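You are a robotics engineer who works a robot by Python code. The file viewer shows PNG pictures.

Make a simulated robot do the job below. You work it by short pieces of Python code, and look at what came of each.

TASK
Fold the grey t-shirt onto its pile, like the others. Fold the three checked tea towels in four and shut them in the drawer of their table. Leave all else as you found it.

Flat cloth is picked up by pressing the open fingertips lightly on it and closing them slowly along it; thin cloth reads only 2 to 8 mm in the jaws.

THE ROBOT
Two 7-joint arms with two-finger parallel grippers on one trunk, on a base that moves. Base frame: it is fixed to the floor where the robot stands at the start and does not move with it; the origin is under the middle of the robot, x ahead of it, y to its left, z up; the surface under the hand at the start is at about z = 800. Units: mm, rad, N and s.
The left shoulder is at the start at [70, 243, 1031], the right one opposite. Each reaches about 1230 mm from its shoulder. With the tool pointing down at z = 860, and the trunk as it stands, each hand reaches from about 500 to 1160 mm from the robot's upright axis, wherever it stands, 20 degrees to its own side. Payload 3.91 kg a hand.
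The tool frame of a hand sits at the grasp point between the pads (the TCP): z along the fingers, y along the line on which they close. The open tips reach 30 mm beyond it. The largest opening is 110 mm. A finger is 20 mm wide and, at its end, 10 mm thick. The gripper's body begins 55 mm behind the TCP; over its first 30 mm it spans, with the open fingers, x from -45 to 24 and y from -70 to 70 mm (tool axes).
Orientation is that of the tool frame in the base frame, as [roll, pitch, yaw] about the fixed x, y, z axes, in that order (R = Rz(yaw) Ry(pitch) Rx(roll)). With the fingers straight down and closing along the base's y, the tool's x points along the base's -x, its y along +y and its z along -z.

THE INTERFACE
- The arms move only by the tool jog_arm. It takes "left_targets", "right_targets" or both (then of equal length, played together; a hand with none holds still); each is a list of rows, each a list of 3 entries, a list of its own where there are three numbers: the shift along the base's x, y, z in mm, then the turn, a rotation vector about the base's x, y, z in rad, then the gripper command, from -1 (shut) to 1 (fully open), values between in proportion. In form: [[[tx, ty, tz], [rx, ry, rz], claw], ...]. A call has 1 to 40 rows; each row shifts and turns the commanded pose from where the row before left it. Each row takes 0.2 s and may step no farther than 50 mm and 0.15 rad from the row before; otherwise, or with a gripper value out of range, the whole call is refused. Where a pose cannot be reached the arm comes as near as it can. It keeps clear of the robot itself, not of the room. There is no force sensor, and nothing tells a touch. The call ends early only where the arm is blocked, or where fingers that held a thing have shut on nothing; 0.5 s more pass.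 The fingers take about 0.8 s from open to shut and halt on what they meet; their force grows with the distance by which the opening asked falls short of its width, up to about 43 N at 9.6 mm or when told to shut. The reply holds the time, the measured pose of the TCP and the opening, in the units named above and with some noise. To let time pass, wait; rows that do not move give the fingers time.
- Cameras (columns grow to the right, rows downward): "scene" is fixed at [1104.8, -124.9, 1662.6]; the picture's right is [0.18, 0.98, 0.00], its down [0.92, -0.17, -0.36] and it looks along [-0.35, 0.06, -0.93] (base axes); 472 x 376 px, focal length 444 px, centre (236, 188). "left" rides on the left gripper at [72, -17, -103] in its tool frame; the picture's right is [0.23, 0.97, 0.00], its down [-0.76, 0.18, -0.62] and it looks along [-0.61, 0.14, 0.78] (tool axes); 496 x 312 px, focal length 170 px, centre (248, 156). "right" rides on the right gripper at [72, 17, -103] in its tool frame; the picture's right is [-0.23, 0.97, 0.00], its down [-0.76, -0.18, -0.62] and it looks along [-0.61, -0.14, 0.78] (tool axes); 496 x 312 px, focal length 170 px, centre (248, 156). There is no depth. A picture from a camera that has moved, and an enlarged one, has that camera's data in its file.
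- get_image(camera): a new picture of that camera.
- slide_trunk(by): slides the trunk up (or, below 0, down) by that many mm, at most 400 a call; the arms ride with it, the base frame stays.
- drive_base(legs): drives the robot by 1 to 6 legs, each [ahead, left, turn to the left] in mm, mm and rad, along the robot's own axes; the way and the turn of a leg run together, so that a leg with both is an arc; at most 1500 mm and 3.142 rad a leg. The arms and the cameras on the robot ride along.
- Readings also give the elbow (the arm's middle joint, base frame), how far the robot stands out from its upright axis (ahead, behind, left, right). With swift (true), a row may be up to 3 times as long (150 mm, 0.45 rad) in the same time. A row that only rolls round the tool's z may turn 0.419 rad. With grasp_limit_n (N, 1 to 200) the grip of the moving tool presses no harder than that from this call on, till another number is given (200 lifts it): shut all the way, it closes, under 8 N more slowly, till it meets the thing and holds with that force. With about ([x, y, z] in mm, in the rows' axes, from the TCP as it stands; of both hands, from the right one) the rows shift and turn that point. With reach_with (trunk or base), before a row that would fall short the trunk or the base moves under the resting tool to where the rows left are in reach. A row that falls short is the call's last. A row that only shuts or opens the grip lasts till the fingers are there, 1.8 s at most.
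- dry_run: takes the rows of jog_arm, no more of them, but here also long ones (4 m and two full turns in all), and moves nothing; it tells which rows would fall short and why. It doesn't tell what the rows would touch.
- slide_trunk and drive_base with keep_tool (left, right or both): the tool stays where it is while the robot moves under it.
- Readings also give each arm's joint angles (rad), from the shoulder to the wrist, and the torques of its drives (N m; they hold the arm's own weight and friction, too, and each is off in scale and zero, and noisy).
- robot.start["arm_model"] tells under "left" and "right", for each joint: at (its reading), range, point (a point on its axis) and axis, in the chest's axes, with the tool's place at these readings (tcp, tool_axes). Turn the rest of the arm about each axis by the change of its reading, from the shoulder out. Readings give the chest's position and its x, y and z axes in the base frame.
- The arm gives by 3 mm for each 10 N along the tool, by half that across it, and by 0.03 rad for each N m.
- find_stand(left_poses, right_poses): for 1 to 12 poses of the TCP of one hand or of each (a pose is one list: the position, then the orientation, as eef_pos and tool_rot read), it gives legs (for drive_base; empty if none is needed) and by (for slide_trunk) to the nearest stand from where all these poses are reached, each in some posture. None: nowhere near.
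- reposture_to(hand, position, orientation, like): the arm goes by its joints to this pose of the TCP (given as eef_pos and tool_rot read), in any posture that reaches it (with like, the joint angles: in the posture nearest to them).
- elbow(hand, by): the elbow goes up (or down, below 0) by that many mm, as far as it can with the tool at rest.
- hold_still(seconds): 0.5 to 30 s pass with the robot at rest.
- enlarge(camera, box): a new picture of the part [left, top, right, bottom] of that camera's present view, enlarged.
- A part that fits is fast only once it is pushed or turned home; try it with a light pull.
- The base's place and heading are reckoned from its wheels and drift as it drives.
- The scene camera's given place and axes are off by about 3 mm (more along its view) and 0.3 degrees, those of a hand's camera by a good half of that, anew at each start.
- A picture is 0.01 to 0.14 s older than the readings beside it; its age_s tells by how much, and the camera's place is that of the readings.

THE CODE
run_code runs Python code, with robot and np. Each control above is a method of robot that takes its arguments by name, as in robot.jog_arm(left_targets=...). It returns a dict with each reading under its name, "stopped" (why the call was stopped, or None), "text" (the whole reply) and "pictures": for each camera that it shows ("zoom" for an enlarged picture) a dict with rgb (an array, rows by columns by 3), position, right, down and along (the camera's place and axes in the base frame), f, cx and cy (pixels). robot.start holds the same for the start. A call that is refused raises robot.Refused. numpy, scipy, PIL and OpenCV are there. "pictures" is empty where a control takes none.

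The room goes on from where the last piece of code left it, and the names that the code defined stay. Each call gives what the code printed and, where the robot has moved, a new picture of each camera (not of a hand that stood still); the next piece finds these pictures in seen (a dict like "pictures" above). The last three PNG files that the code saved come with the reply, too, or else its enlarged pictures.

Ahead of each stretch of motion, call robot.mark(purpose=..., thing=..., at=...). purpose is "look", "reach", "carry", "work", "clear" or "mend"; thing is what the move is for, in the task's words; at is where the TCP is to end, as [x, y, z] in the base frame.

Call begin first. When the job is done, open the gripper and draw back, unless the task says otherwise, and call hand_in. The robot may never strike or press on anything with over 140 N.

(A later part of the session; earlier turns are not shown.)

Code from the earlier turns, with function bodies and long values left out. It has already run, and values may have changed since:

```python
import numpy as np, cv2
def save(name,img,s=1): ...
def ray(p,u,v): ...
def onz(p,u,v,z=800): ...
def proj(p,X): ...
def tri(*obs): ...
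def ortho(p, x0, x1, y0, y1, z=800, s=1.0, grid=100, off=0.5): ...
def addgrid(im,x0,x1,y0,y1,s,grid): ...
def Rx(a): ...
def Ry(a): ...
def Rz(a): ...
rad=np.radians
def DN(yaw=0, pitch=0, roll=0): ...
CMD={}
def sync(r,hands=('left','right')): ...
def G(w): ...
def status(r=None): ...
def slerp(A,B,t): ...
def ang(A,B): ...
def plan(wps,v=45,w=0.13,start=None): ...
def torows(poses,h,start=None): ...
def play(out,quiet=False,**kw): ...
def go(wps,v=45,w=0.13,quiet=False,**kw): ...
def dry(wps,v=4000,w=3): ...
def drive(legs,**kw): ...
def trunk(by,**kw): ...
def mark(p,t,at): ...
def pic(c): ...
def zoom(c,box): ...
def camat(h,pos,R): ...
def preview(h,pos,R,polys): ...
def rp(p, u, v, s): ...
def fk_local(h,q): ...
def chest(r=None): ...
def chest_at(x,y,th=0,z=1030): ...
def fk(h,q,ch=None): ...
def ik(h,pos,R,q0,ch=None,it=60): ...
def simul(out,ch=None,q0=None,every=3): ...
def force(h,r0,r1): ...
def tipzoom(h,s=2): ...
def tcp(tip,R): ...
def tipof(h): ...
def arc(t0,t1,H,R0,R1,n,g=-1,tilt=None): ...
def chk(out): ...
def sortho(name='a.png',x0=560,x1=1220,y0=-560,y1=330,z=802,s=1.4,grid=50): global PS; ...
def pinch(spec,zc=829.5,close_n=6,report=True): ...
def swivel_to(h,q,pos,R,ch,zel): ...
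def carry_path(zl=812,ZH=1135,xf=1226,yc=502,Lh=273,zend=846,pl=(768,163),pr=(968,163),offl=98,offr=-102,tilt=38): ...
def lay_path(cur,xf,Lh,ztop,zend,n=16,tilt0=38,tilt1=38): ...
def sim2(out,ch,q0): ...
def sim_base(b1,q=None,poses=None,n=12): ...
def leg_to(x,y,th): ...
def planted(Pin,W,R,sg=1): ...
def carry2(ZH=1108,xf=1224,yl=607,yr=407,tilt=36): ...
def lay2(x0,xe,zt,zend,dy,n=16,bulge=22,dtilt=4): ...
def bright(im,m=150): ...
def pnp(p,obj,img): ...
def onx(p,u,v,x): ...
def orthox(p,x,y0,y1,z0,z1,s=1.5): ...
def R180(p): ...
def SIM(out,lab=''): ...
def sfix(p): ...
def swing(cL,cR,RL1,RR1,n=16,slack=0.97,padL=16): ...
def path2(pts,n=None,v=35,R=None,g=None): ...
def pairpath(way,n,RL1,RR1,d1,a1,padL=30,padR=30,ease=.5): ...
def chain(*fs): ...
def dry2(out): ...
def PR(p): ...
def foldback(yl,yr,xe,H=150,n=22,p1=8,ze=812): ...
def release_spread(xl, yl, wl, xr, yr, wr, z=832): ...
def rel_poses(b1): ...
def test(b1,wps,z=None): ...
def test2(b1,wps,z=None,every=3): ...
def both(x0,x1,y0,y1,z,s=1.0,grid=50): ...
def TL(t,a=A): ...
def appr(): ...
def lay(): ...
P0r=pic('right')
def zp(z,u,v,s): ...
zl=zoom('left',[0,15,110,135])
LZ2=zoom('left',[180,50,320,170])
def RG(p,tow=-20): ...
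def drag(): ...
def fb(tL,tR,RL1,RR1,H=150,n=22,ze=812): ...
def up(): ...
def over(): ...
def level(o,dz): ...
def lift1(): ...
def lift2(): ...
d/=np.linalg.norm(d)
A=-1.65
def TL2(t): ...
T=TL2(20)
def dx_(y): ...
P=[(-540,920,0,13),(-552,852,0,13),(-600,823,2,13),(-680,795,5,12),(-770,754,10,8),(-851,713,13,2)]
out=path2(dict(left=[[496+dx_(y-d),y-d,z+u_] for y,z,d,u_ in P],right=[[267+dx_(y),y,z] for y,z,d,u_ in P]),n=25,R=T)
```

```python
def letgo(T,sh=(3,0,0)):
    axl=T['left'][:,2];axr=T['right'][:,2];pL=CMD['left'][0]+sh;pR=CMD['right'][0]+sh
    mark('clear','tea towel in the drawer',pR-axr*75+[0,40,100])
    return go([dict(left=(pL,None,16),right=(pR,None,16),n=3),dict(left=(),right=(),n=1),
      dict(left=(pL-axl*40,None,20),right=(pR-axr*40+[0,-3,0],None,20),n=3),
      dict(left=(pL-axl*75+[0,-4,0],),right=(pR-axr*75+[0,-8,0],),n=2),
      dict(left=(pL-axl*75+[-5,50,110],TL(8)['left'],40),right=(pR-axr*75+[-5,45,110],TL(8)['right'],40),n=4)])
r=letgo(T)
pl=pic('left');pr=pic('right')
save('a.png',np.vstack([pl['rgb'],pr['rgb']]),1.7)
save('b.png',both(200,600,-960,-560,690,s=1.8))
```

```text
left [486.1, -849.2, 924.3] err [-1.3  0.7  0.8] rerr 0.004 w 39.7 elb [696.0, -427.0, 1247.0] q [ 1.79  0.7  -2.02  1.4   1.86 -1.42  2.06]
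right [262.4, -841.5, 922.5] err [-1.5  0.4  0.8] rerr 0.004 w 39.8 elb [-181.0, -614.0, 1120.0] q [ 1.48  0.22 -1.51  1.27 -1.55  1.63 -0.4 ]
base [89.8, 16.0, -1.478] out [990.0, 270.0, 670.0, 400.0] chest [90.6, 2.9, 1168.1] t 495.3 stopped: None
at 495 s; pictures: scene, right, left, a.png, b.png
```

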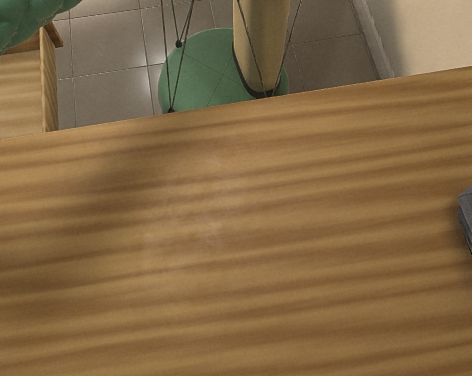

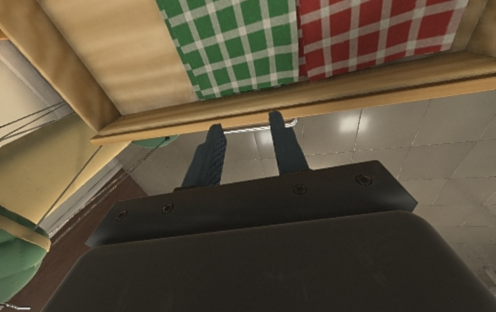

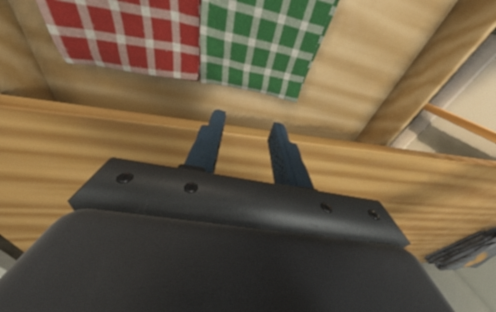

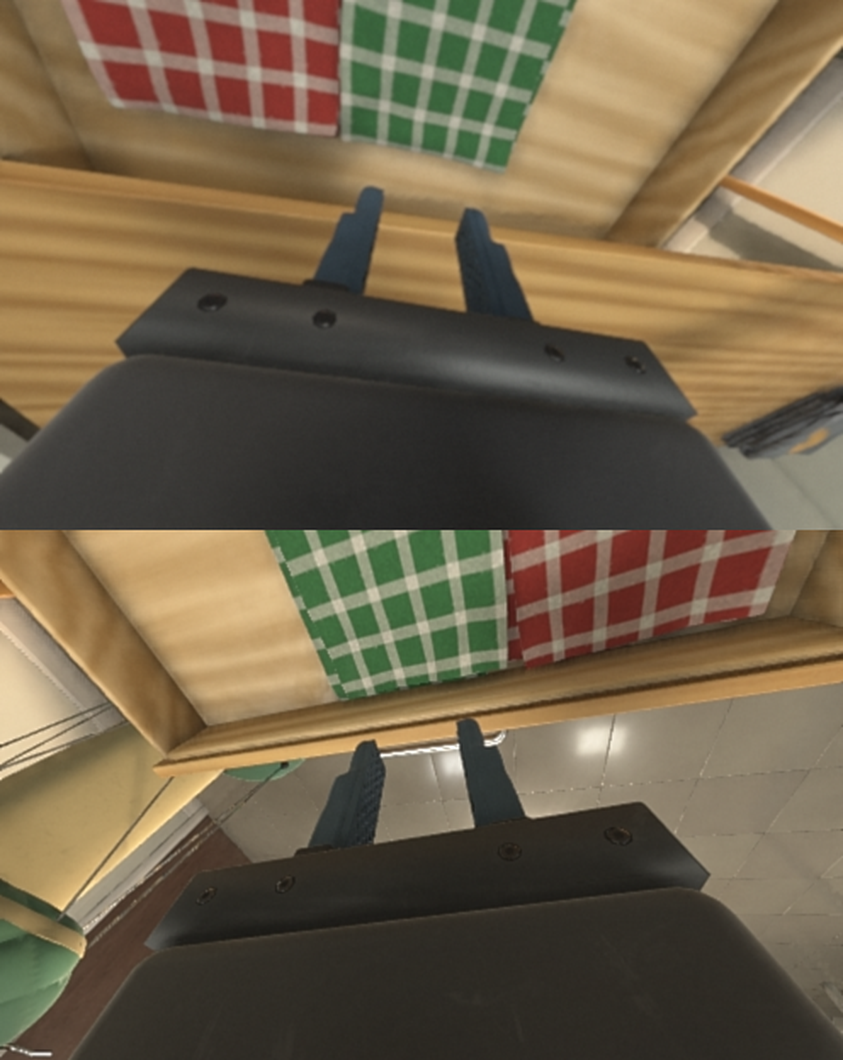

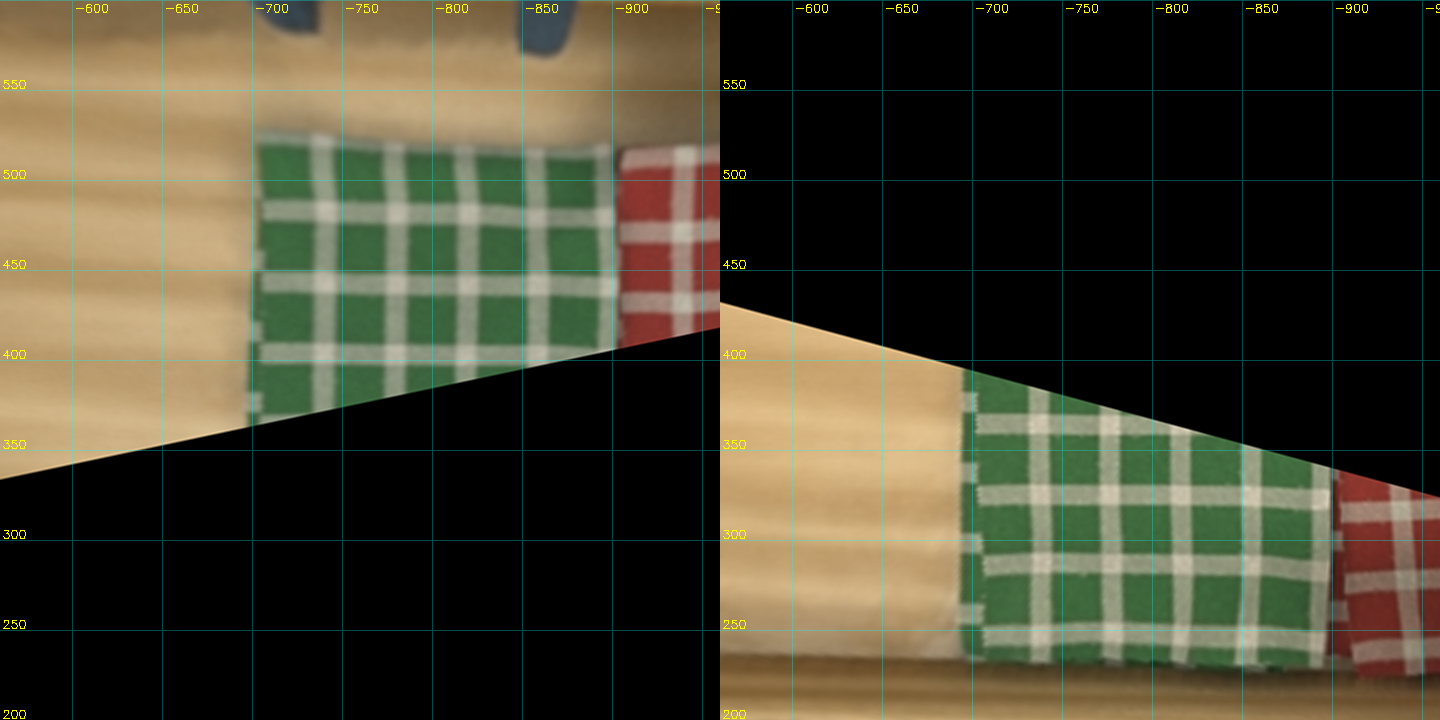

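```python
mark('reach','blue tea towel',[1010,-790,1030])
r=drive([leg_to(90,-200,-0.3)])
out=plan([dict(left=([900,-200,1020],DN(-60,35),70),right=([1020,-800,1030],DN(-70,5),54))],v=42)
SIM(out);chk(out)
if dry2(out):
    r=play(out)
    pl=pic('left');pr=pic('right')
    save('a.png',pr['rgb'][::-1,::-1],2)
    save('b.png',ortho(pr,900,1320,-1100,-700,z=812,s=2.4,grid=50))
```

```text
left [1039.4, -146.7, 925.4] err [0. 0. 0.] rerr 0.000 w 39.7 elb [726.0, 205.0, 1248.0] q [ 1.79  0.7  -2.02  1.4   1.86 -1.42  2.06]
right [949.3, -351.8, 922.8] err [0. 0. 0.] rerr 0.000 w 39.8 elb [574.0, -679.0, 1120.0] q [ 1.48  0.22 -1.51  1.27 -1.55  1.63 -0.4 ]
base [84.2, -197.6, -0.287] out [990.0, 270.0, 670.0, 400.0] chest [101.8, -197.7, 1168.1] t 498.7 stopped: None
 left err 0.000 elb y 207.0 349.0 zmin 1244.0 q end [ 1.87  1.   -1.93  1.99  1.52 -0.82  0.26] qmin [ 1.79  0.7  -2.02  1.42  1.43 -1.4   0.26] qmax [ 1.88  1.   -1.93  1.99  1.81 -0.82  1.97]
 right err 0.000 elb y -786.0 -684.0 zmin 1121.0 q end [ 1.61  0.45 -1.54  0.81 -1.66  1.61 -1.85] qmin [ 1.48  0.23 -1.54  0.81 -1.66  1.61 -1.85] qmax [ 1.61  0.45 -1.51  1.24 -1.55  1.66 -0.49]
left 18 max step 9.8 0.128
right 18 max step 25.9 0.043
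every row is in reach
left [901.9, -200.5, 1019.0] err [ 1.9 -0.5 -1. ] rerr 0.001 w 69.8 elb [640.0, 352.0, 1252.0] q [ 1.88  1.02 -1.92  2.01  1.52 -0.82  0.27]
right [1020.9, -799.2, 1028.9] err [ 0.9  0.8 -1.1] rerr 0.004 w 54.9 elb [503.0, -793.0, 1194.0] q [ 1.62  0.47 -1.53  0.85 -1.67  1.61 -1.82]
base [84.0, -197.6, -0.289] out [1120.0, 270.0, 780.0, 530.0] chest [100.3, -199.0, 1168.2] t 503.7 stopped: None
at 504 s; pictures: scene, right, left, a.png, b.png
```

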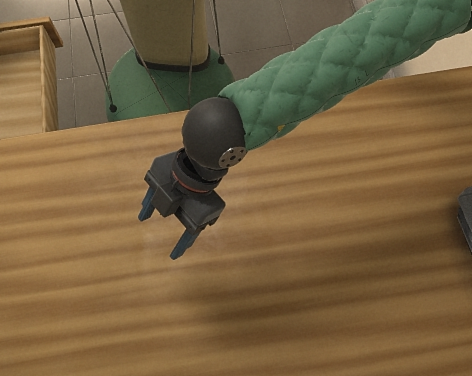

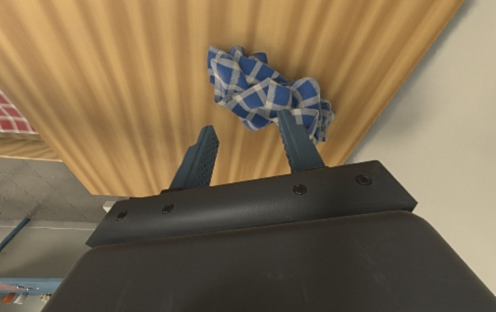

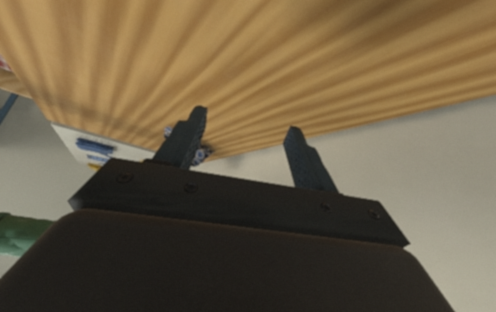

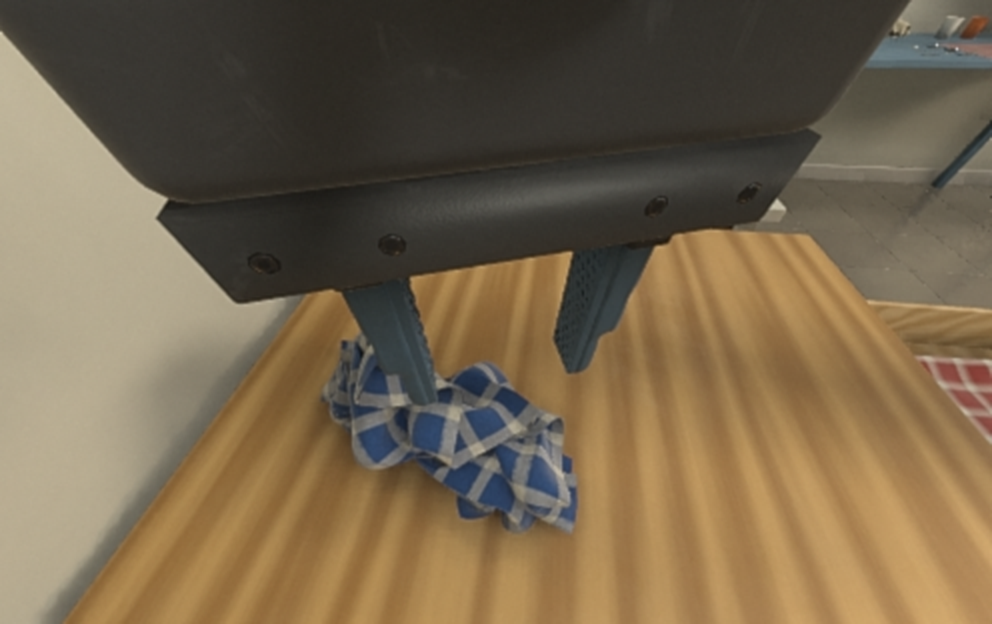

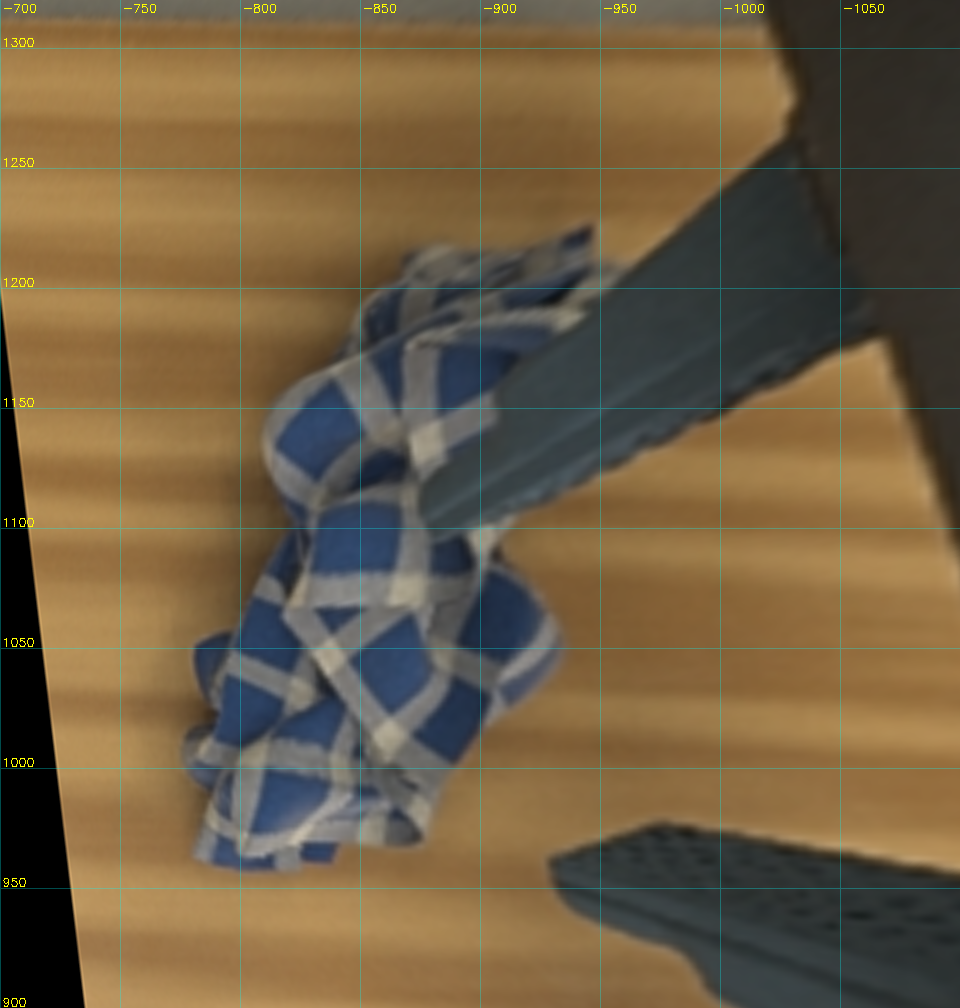

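```python
BA=pr
z1=zoom('right',[195,35,345,150]);save('a.png',z1['rgb'][::-1,::-1],2)
z2=zoom('right',[195,38,285,108]);save('b.png',z2['rgb'][::-1,::-1],2)
save('c.png',np.vstack([zl['rgb'][::-1,::-1],P0r['rgb'][::-1,::-1]]),2)
```

```text
at 504 s; pictures: a.png, b.png, c.png
```

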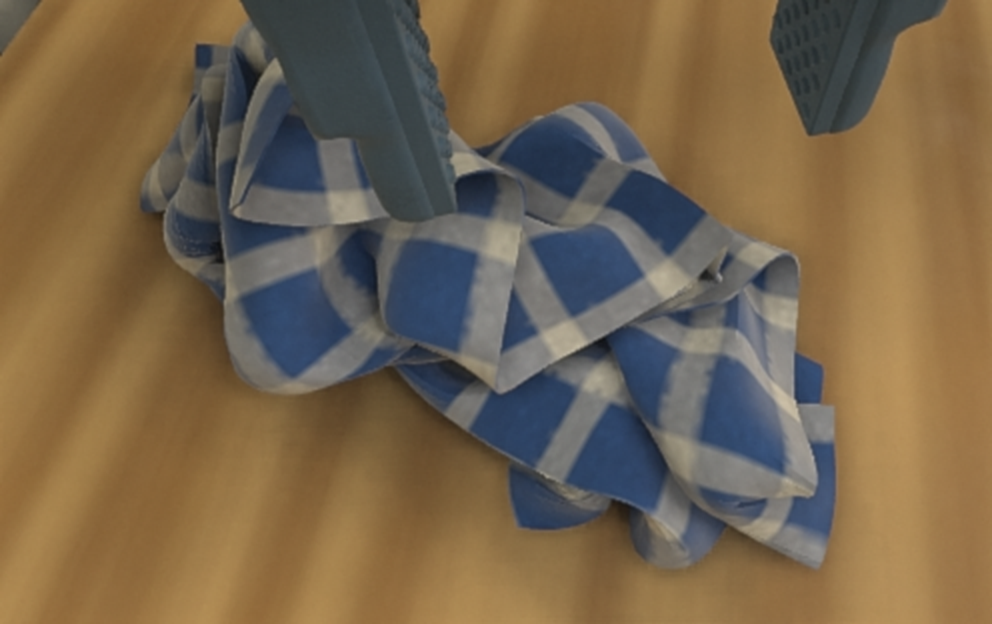

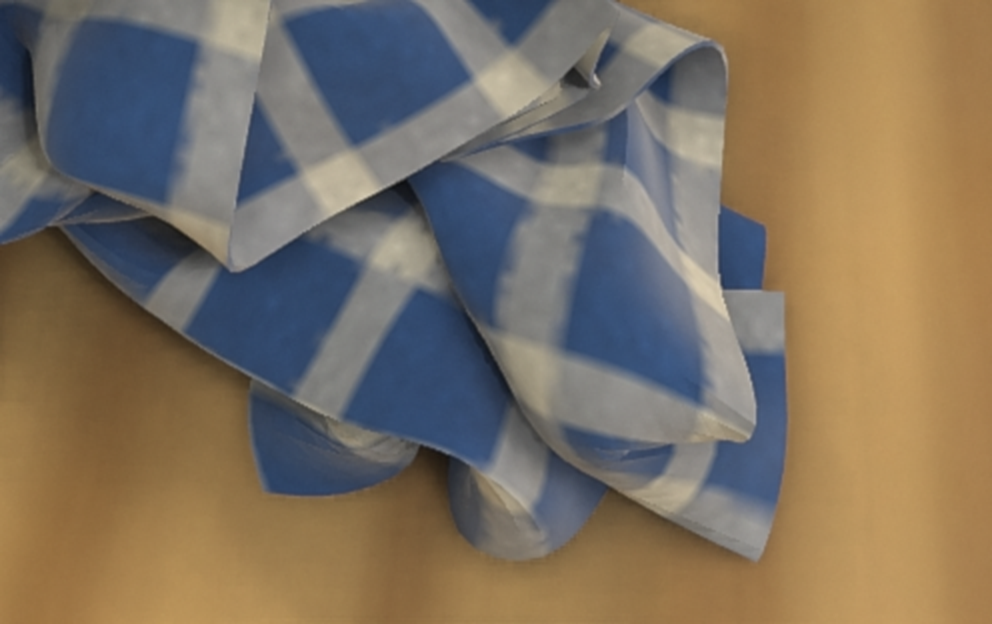

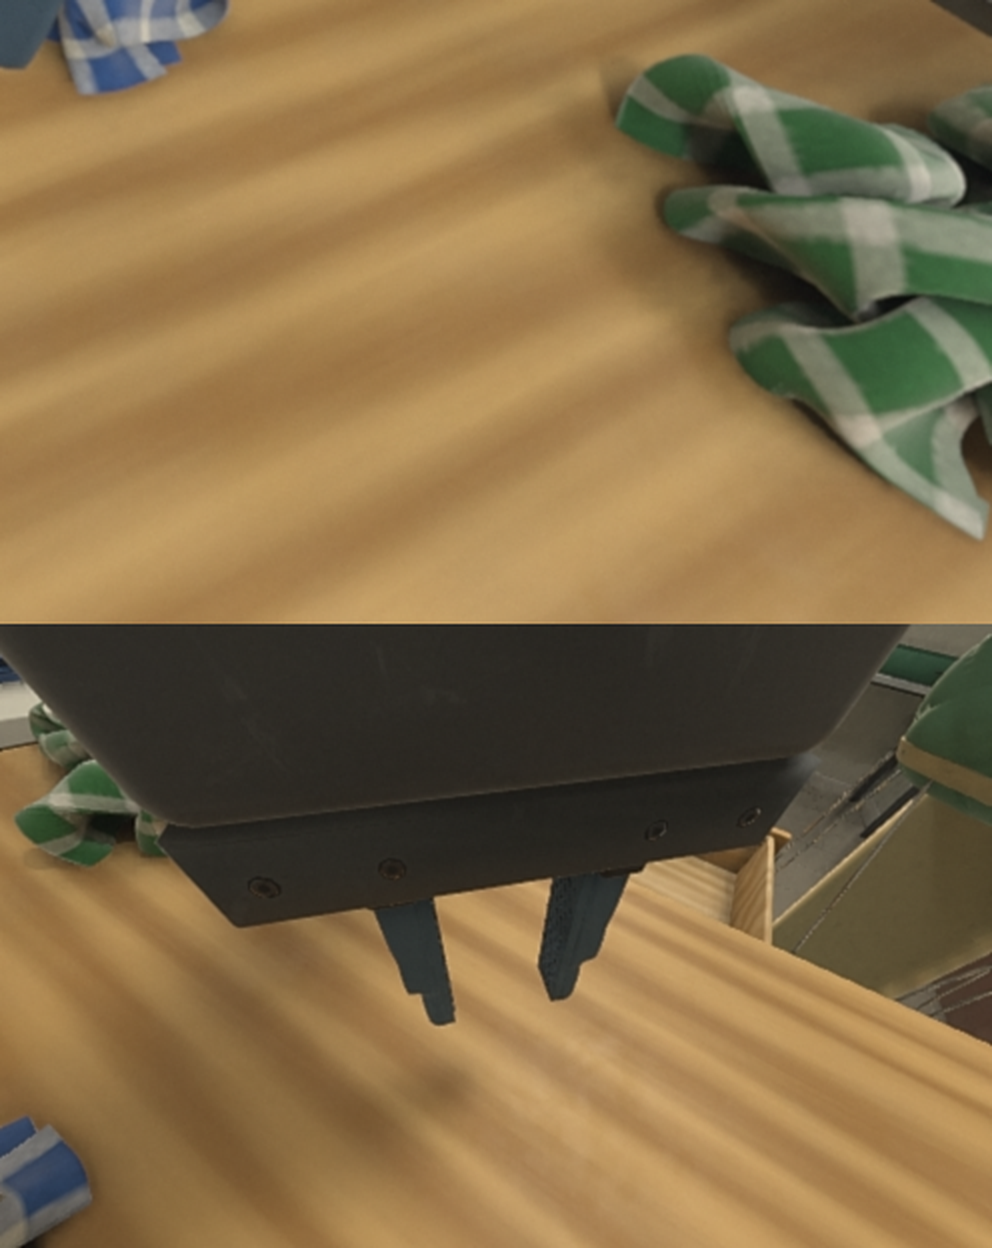

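```python
R=DN(-65,0,45);print(R[:,2].round(2))
p=np.array([958,-824,815])-100*R[:,2]
mark('reach','blue tea towel, near corner',[950,-828,835])
out=plan([dict(right=(p,R,24))],v=25);chk(out);SIM(out)
if dry2(out):
    r=play(out)
    pr=pic('right');BB=zoom('right',[180,40,320,150]);save('a.png',BB['rgb'][::-1,::-1],2)
```

```text
[ 0.64  0.3  -0.71]
right 8 max step 24.9 0.100
 right err 0.000 elb y -944.0 -820.0 zmin 1054.0 q end [ 1.19  0.96 -1.28  1.42 -1.48  0.78 -2.  ] qmin [ 1.19  0.54 -1.5   0.94 -1.66  0.78 -2.  ] qmax [ 1.57  0.96 -1.28  1.42 -1.48  1.52 -1.79]
every row is in reach
left [901.2, -201.9, 1019.5] err [ 1.2 -1.9 -0.5] rerr 0.002 w 69.8 elb [641.0, 352.0, 1252.0] q [ 1.88  1.02 -1.92  2.    1.52 -0.82  0.27]
right [893.7, -853.5, 886.0] err [-0.2  0.4  0.3] rerr 0.004 w 23.8 elb [265.0, -948.0, 1056.0] q [ 1.19  0.97 -1.27  1.44 -1.5   0.78 -1.97]
base [84.0, -197.6, -0.289] out [1000.0, 270.0, 780.0, 760.0] chest [97.8, -200.5, 1168.2] t 506.3 stopped: None
at 506 s; pictures: scene, right, a.png
```

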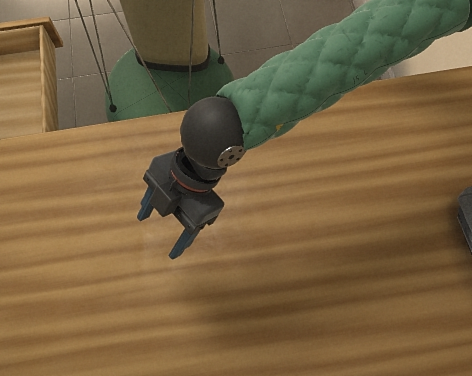

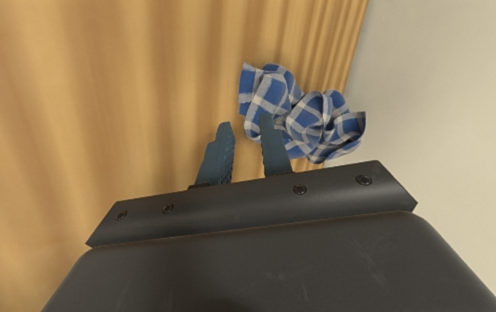

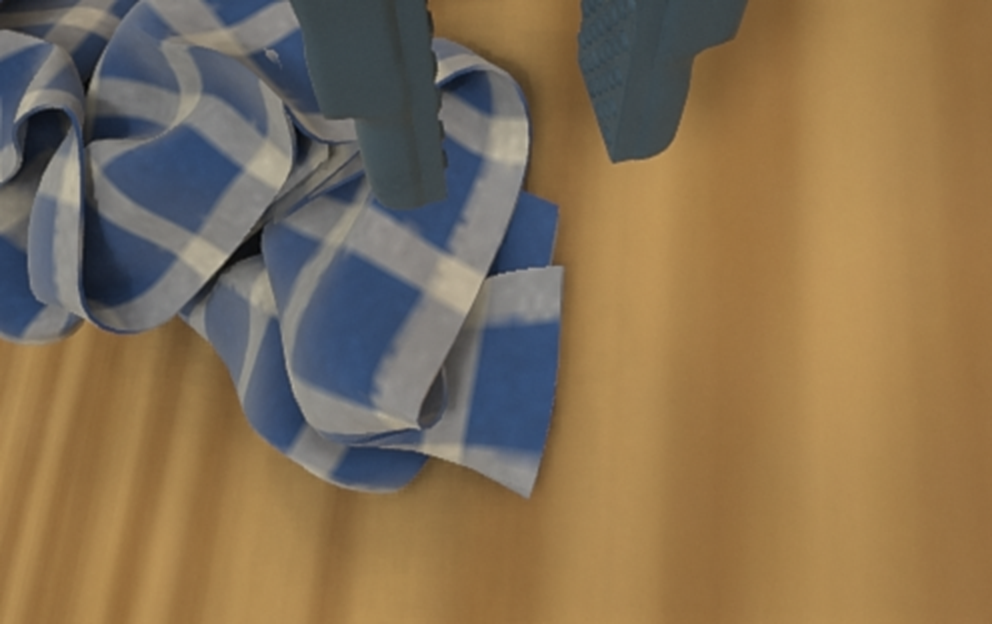

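```python
pts={'corner':((783,292),(563,266)),'fold':((757,561),(528,497)),'lower':((765,228),(557,207)),'lobe':((750,440),(422,428)),'stripe':((786,350),(560,318)),'lobe x':((700,280),(455,290)),'lobe x2':((700,135),(505,137))}
for k,(a_,b_) in pts.items():
    X,e=tri(rp(z2,*a_,2),rp(BB,*b_,2));print(k,X.round(1),np.round(e,1))
B2=zoom('right',[225,55,290,125]);save('a.png',B2['rgb'][::-1,::-1],2)
B3=zoom('right',[280,75,380,175]);save('b.png',B3['rgb'][::-1,::-1],2)
save('c.png',ortho(pr,930,1060,-890,-760,z=804,s=6,grid=20))
```

```text
corner [ 955.  -829.8  800.3] [0.1 0.1]
fold [ 961.6 -782.7  799.4] [0.1 0.1]
lower [ 958.1 -842.7  799.8] [0.1 0.1]
lobe [ 966.3 -795.3  827.1] [0.2 0.2]
stripe [ 954.9 -818.9  800.4] [0.1 0.1]
lobe x [ 973.2 -823.8  815.9] [1.1 1.1]
lobe x2 [ 972.  -859.   804.7] [0.1 0.1]
at 506 s; pictures: a.png, b.png, c.png
```

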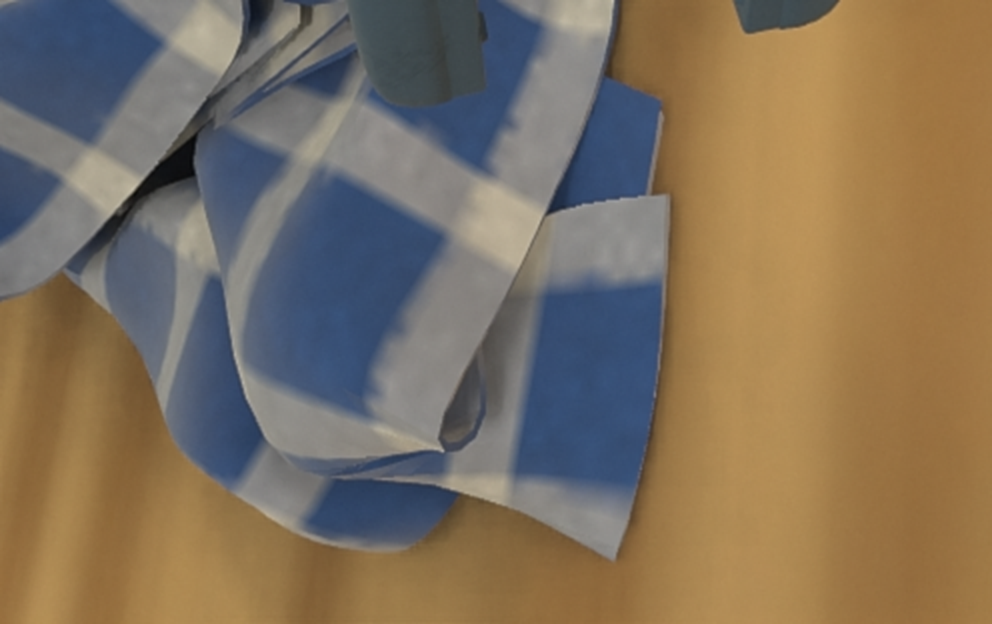

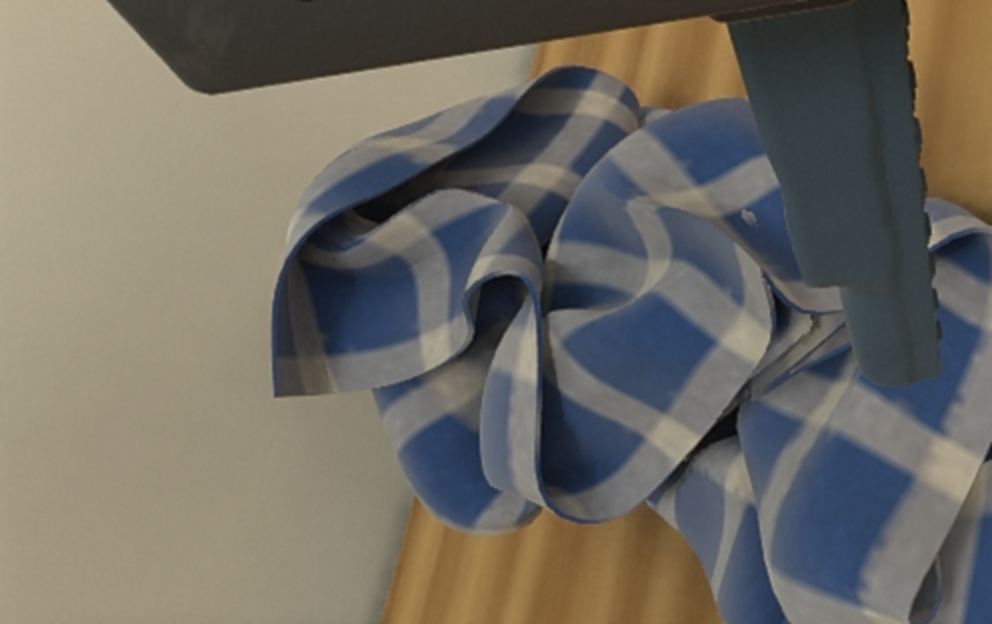

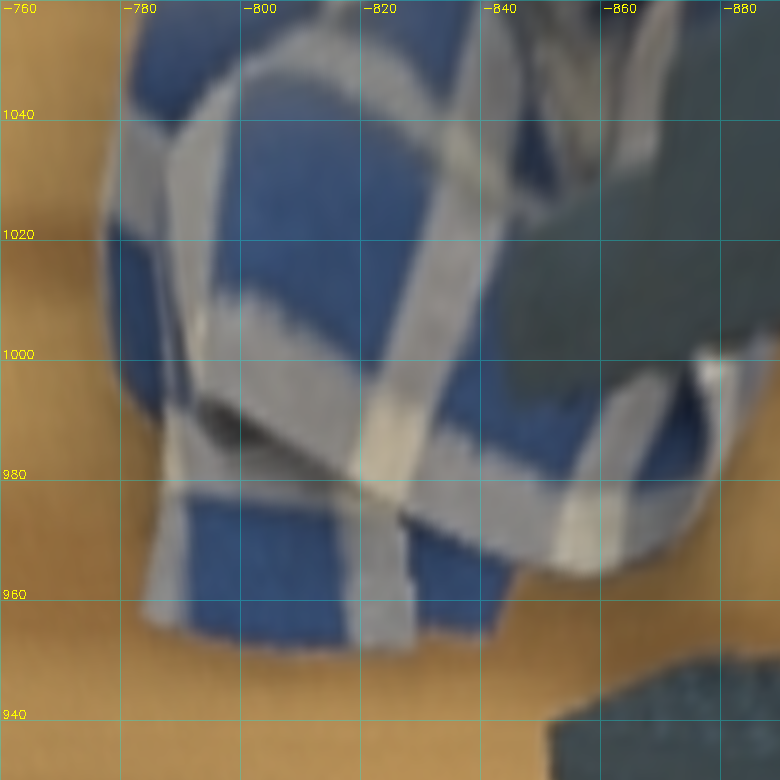

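```python
for k,(a_,b_) in {'tip':((232,210),(274,396)),'x':((345,207),(442,355)),'x0':((262,207),(310,378)),'top':((275,62),(300,235)),'mid':((245,140),(276,300)),'g2':((505,240),(500,250)),'g3':((498,390),(545,505))}.items():
    X,e=tri(rp(z1,*a_,2),rp(B3,*b_,2));print(k,X.round(1),np.round(e,1))
# other, earlier views of the heap
save('a.png',LZ2['rgb'][::-1,::-1][90:220,280:470],5)
zq=zoom('right',[325,95,375,150]);save('b.png',zq['rgb'][::-1,::-1],2)
```

```text
tip [1130.7 -828.7  901.1] [1.1 1.1]
x [1111.6 -845.1  872.1] [1.3 1.3]
x0 [1125.8 -833.5  895.5] [1.4 1.4]
top [1133.5 -871.3  907.4] [1.1 1.1]
mid [1134.  -850.3  905.5] [3.2 3.2]
g2 [1061.  -852.8  876.4] [12.3 12.3]
g3 [1057.7 -807.   857.9] [3.3 3.3]
at 506 s; pictures: a.png, b.png
```

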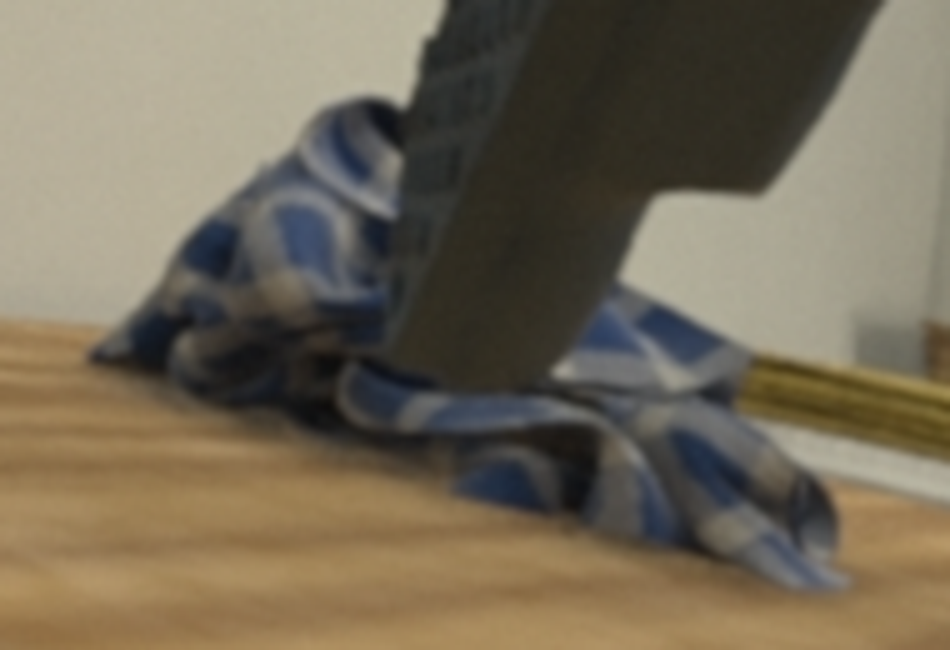

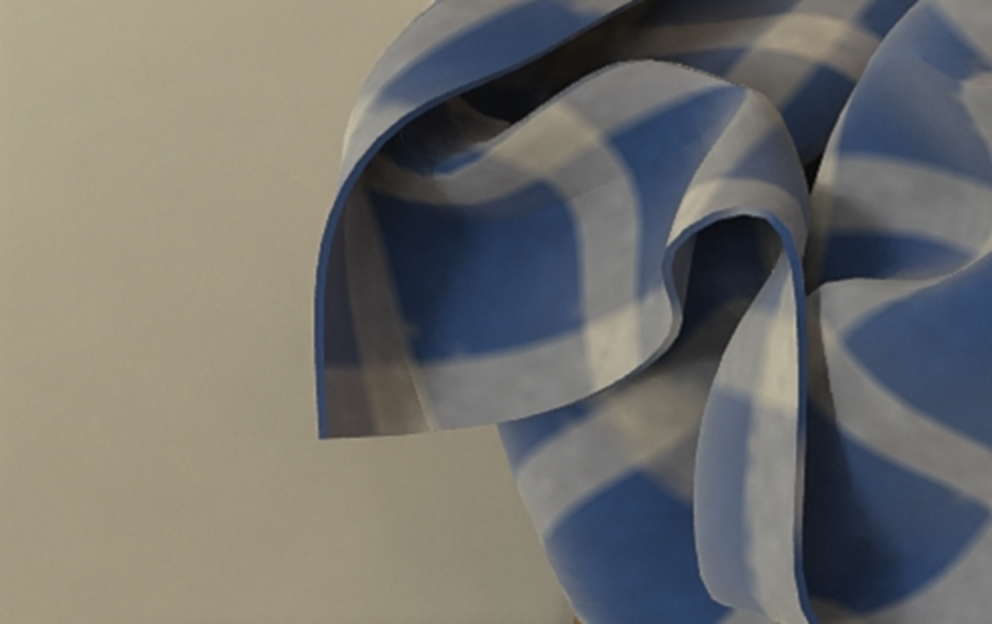

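```python
def spin(h,tips,Rmid,R1,n,g):
    # like path2, but the turn goes by way of Rmid
    o=path2({h:tips},n=n,g={h:g});R0=CMD[h][1];u_=np.arange(1,n+1)/n
    for q,s in zip(o[h],u_):
        t=q[0]+30*q[1][:,2];Q=slerp(R0,Rmid,2*s) if s<.5 else slerp(Rmid,R1,2*s-1)
        q[0]=tcp(t,Q);q[1]=Q
    return o
for tl_ in (25,35,45):
    R=DN(-270,0,-tl_);Rm=Ry(-rad((45+tl_)/2))@DN(-168)
    tip=np.array([1138,-839,887.])
    out=chain(lambda:spin('right',[[980,-845,945],tip-65*R[:,2]],Rm,R,25,30),lambda:plan([dict(right=(tcp(tip,R),),v=20)]))
    print(tl_);chk(out);SIM(out);dry2(out)
```

```text
25
right 29 max step 16.3 0.143
 right err 0.000 elb y -946.0 -693.0 zmin 1056.0 q end [ 1.43  0.24 -1.16  0.33 -1.87  1.13  1.32] qmin [ 1.2   0.24 -1.32  0.33 -1.92  0.76 -1.81] qmax [ 1.43  0.95 -1.16  1.45 -1.53  1.23  1.48]
every row is in reach
35
right 29 max step 16.3 0.143
 right err 0.001 elb y -946.0 -760.0 zmin 1055.0 q end [ 1.33  0.39 -1.1   0.65 -1.94  1.    1.46] qmin [ 1.2   0.39 -1.31  0.65 -1.96  0.75 -1.82] qmax [ 1.33  0.96 -1.1   1.46 -1.52  1.09  1.59]
every row is in reach
45
right 29 max step 16.3 0.142
 right err 0.001 elb y -947.0 -788.0 zmin 1025.0 q end [ 1.24  0.46 -1.02  0.81 -2.02  0.86  1.52] qmin [ 1.2   0.46 -1.3   0.81 -2.06  0.72 -1.83] qmax [ 1.29  0.96 -1.02  1.47 -1.51  0.94  1.65]
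every row is in reach
at 506 s; pictures: scene
```

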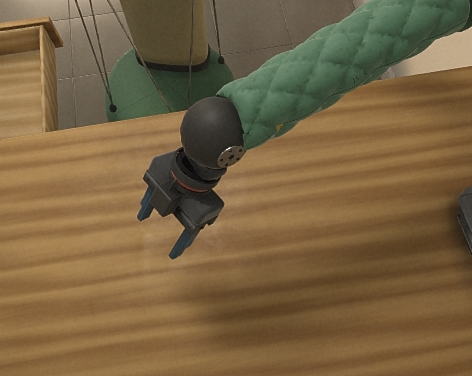

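```python
R=DN(-270,0,-35);Rm=Ry(-rad(40))@DN(-168);tip=np.array([1139,-839,887.])
out=spin('right',[[975,-845,940],tip-60*R[:,2]],Rm,R,25,30);chk(out)
mark('reach','blue tea towel, top corner',tcp(tip,R))
r=play(out)
pr=pic('right');B4=zoom('right',[180,50,320,160]);save('a.png',B4['rgb'][::-1,::-1],2)
for X in ([1130.7,-828.7,901.1],[1133.5,-871.3,907.4]):
    uv=proj(B4,np.array(X))[0];print(((np.array([496,312])-uv)*2).round())
```

```text
right 25 max step 10.4 0.143
left [901.7, -200.4, 1019.1] err [ 1.7 -0.4 -0.9] rerr 0.002 w 69.8 elb [640.0, 353.0, 1252.0] q [ 1.88  1.02 -1.92  2.01  1.52 -0.82  0.27]
right [1087.9, -838.6, 960.0] err [ 0.5  0.4 -0.7] rerr 0.002 w 29.8 elb [470.0, -818.0, 1070.0] q [ 1.33  0.52 -1.1   0.92 -1.97  1.09  1.6 ]
base [84.1, -197.6, -0.287] out [1180.0, 270.0, 780.0, 580.0] chest [99.9, -199.4, 1168.0] t 512.4 stopped: None
[505. 244.]
[596. 455.]
at 512 s; pictures: scene, right, a.png
```

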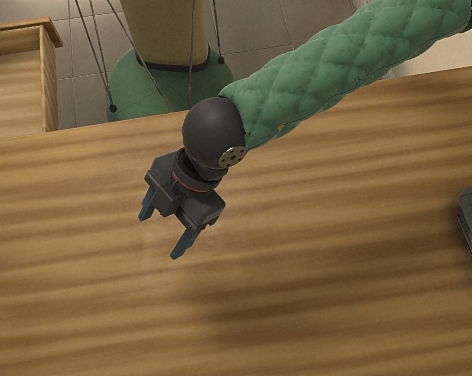

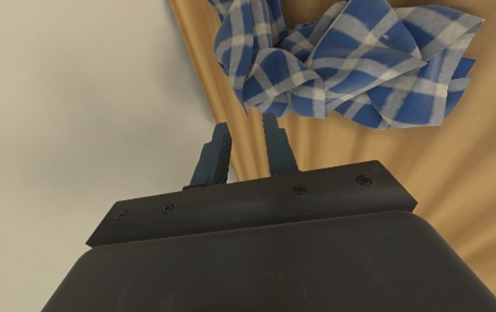

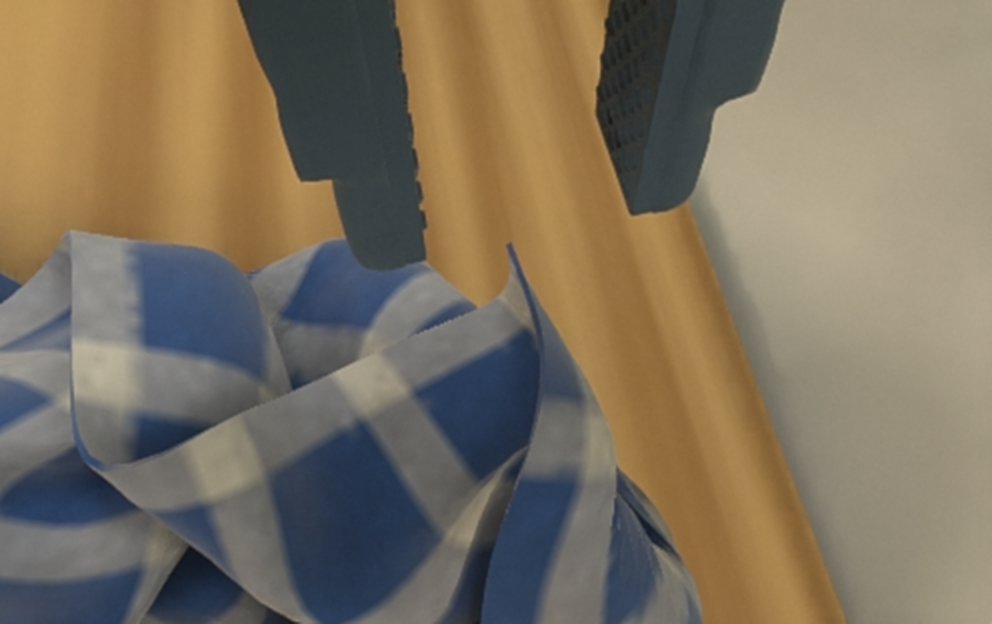

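```python
X,e=tri(rp(B4,511,243,2),rp(zq,321,438,2),rp(z1,232,210,2));print(X.round(1),np.round(e,1))
print(tri(rp(B4,372,380,2),rp(zq,612,345,2)))
tip=X+[0,-10,0]+18*R[:,2]+[-1,0,0]
r=go([dict(right=(tcp(tip,R),None,26),v=16)],quiet=True)
a_=zoom('right',[190,60,310,160])['rgb'][::-1,::-1]
r=go([dict(right=(None,None,0),n=5),dict(right=(),n=2)])
b_=zoom('right',[190,60,310,160])['rgb'][::-1,::-1]
save('a.png',np.vstack([a_,b_]),1.7)
```

```text
[1131.4 -828.7  901. ] [0.8 0.8 1.2]
(array([1112.83767915, -845.53551153,  873.74894826]), [0.6806264268142, 0.6806264268138609])
left [901.7, -200.3, 1019.1] err [ 1.7 -0.3 -0.9] rerr 0.002 w 69.8 elb [640.0, 353.0, 1252.0] q [ 1.88  1.02 -1.92  2.01  1.52 -0.82  0.27]
right [1124.4, -837.5, 910.2] err [ 0.9  1.2 -0.6] rerr 0.008 w 1.9 elb [509.0, -770.0, 1064.0] q [ 1.33  0.41 -1.11  0.71 -1.96  1.02  1.5 ]
base [84.0, -197.6, -0.289] out [1200.0, 270.0, 780.0, 520.0] chest [100.3, -199.1, 1168.0] t 525.5 stopped: None
at 526 s; pictures: scene, right, a.png
```

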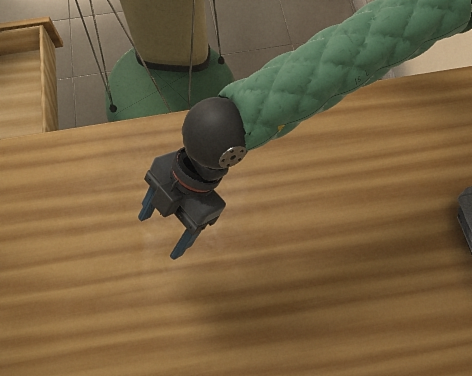

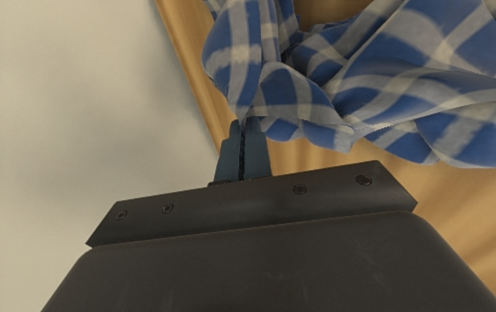

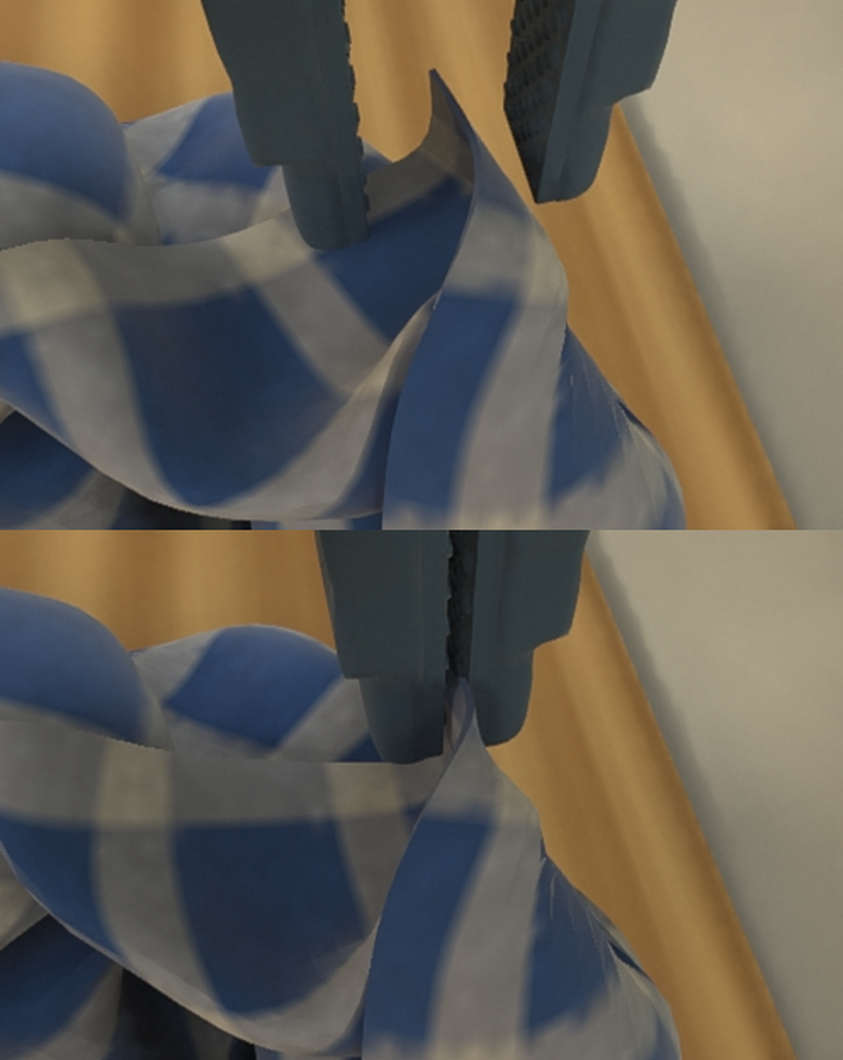

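```python
RR=DN(-286,0,-48);RL=DN(-106,82)
out=path2(dict(right=[[1090,-835,1150],[960,-700,1430],[795,-490,1550]],left=[[912,-225,1060],[908,-245,1120],[906,-262,1165]]),n=22,R=dict(right=RR,left=RL),g=dict(left=50))
chk(out);SIM(out)
if dry2(out):
    mark('work','blue tea towel, shake out',out['right'][-1][0])
    r=play(out)
    if not r['stopped']:
        Q1=dict(l=pic('left'),r=pic('right'),s=pic('scene'))
        mark('carry','blue tea towel to the free part of the table',[830,-270,1570])
        r=drive([leg_to(90,-200,0)])
        robot.hold_still(seconds=1)
        ps=pic('scene');pl=pic('left');pr=pic('right')
        save('a.png',ps['rgb'],2);save('b.png',np.vstack([pl['rgb'][::-1,::-1],pr['rgb']]),2)
```

```text
right 22 max step 51.4 0.019
left 22 max step 8.8 0.060
 right err 0.001 elb y -840.0 -770.0 zmin 1073.0 q end [ 1.96  0.47 -1.01  1.65 -1.96  1.92  2.56] qmin [ 1.35  0.41 -1.1   0.7  -2.01  1.03  1.5 ] qmax [ 1.96  0.58 -1.01  1.65 -1.95  1.92  2.56]
 left err 0.001 elb y 338.0 377.0 zmin 1119.0 q end [ 1.39  0.99 -1.27  1.7   2.75 -0.91 -1.26] qmin [ 1.39  0.99 -1.91  1.7   1.56 -0.91 -1.26] qmax [ 1.87  1.08 -1.27  1.98  2.75 -0.68  0.21]
every row is in reach
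Traceback (most recent call last):
  File "code154", line 6, in <module>
    r=play(out)
  File "code4", line 54, in play
    r=robot.jog_arm(**a,**kw);ST['last']=r
Refused: row 11 steps farther than a row can; nothing moved
at 526 s; pictures: scene
```

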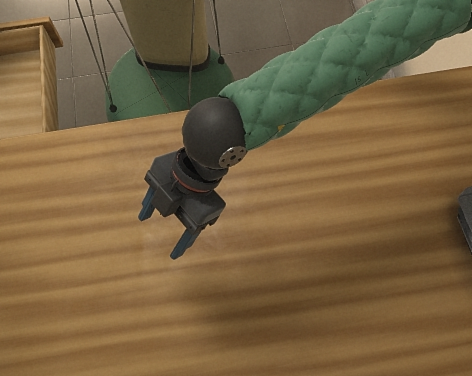

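```python
RL=DN(-104,74)
out=path2(dict(right=[[1090,-835,1150],[960,-700,1430],[795,-490,1550]],left=[[912,-225,1060],[908,-245,1130],[906,-262,1185]]),n=25,R=dict(right=RR,left=RL),g=dict(left=50))
chk(out);SIM(out)
mark('work','blue tea towel, shake out',out['right'][-1][0])
r=play(out)
if not r['stopped']:
    Q1=dict(l=pic('left'),r=pic('right'),s=pic('scene'))
    mark('carry','blue tea towel to the free part of the table',[830,-270,1570])
    r=drive([leg_to(90,-200,0)])
    ps=pic('scene');pl=pic('left');pr=pic('right')
    save('a.png',ps['rgb'],2);save('b.png',np.vstack([pl['rgb'][::-1,::-1],pr['rgb']]),2)
```

```text
right 25 max step 45.3 0.017
left 25 max step 8.3 0.048
 right err 0.001 elb y -840.0 -769.0 zmin 1072.0 q end [ 1.96  0.47 -1.01  1.65 -1.96  1.92  2.56] qmin [ 1.35  0.41 -1.1   0.69 -2.01  1.03  1.5 ] qmax [ 1.96  0.58 -1.01  1.65 -1.95  1.92  2.56]
 left err 0.001 elb y 339.0 372.0 zmin 1159.0 q end [ 1.52  0.99 -1.36  1.72  2.63 -0.92 -1.11] qmin [ 1.52  0.99 -1.92  1.72  1.56 -0.92 -1.11] qmax [ 1.87  1.07 -1.36  1.99  2.63 -0.72  0.22]
left [914.9, -233.7, 1192.3] err [ 1.9  0.3 -1. ] rerr 0.003 w 51.7 elb [658.0, 339.0, 1143.0] q [ 1.46  1.   -1.26  1.73  2.56 -0.93 -1.05]
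right [773.2, -481.7, 1570.1] err [-0.4  2.2  0. ] rerr 0.004 w 1.9 elb [420.0, -797.0, 1415.0] q [ 2.07  0.52 -1.14  1.66 -1.85  1.83  2.6 ]
base [84.0, -197.6, -0.287] out [860.0, 270.0, 770.0, 570.0] chest [98.9, -197.5, 1167.2] t 531.6 stopped: None
left [896.2, 3.0, 1192.5] err [0. 0. 0.] rerr 0.000 w 51.7 elb [486.0, 478.0, 1143.0] q [ 1.46  0.99 -1.26  1.73  2.56 -0.93 -1.05]
right [831.9, -275.6, 1570.1] err [0. 0. 0.] rerr 0.000 w 1.9 elb [584.0, -679.0, 1414.0] q [ 2.07  0.52 -1.14  1.66 -1.85  1.83  2.6 ]
base [90.8, -200.8, 0.006] out [860.0, 270.0, 770.0, 570.0] chest [104.4, -196.7, 1167.2] t 535.4 stopped: None
at 537 s; pictures: scene, right, left, a.png, b.png
```

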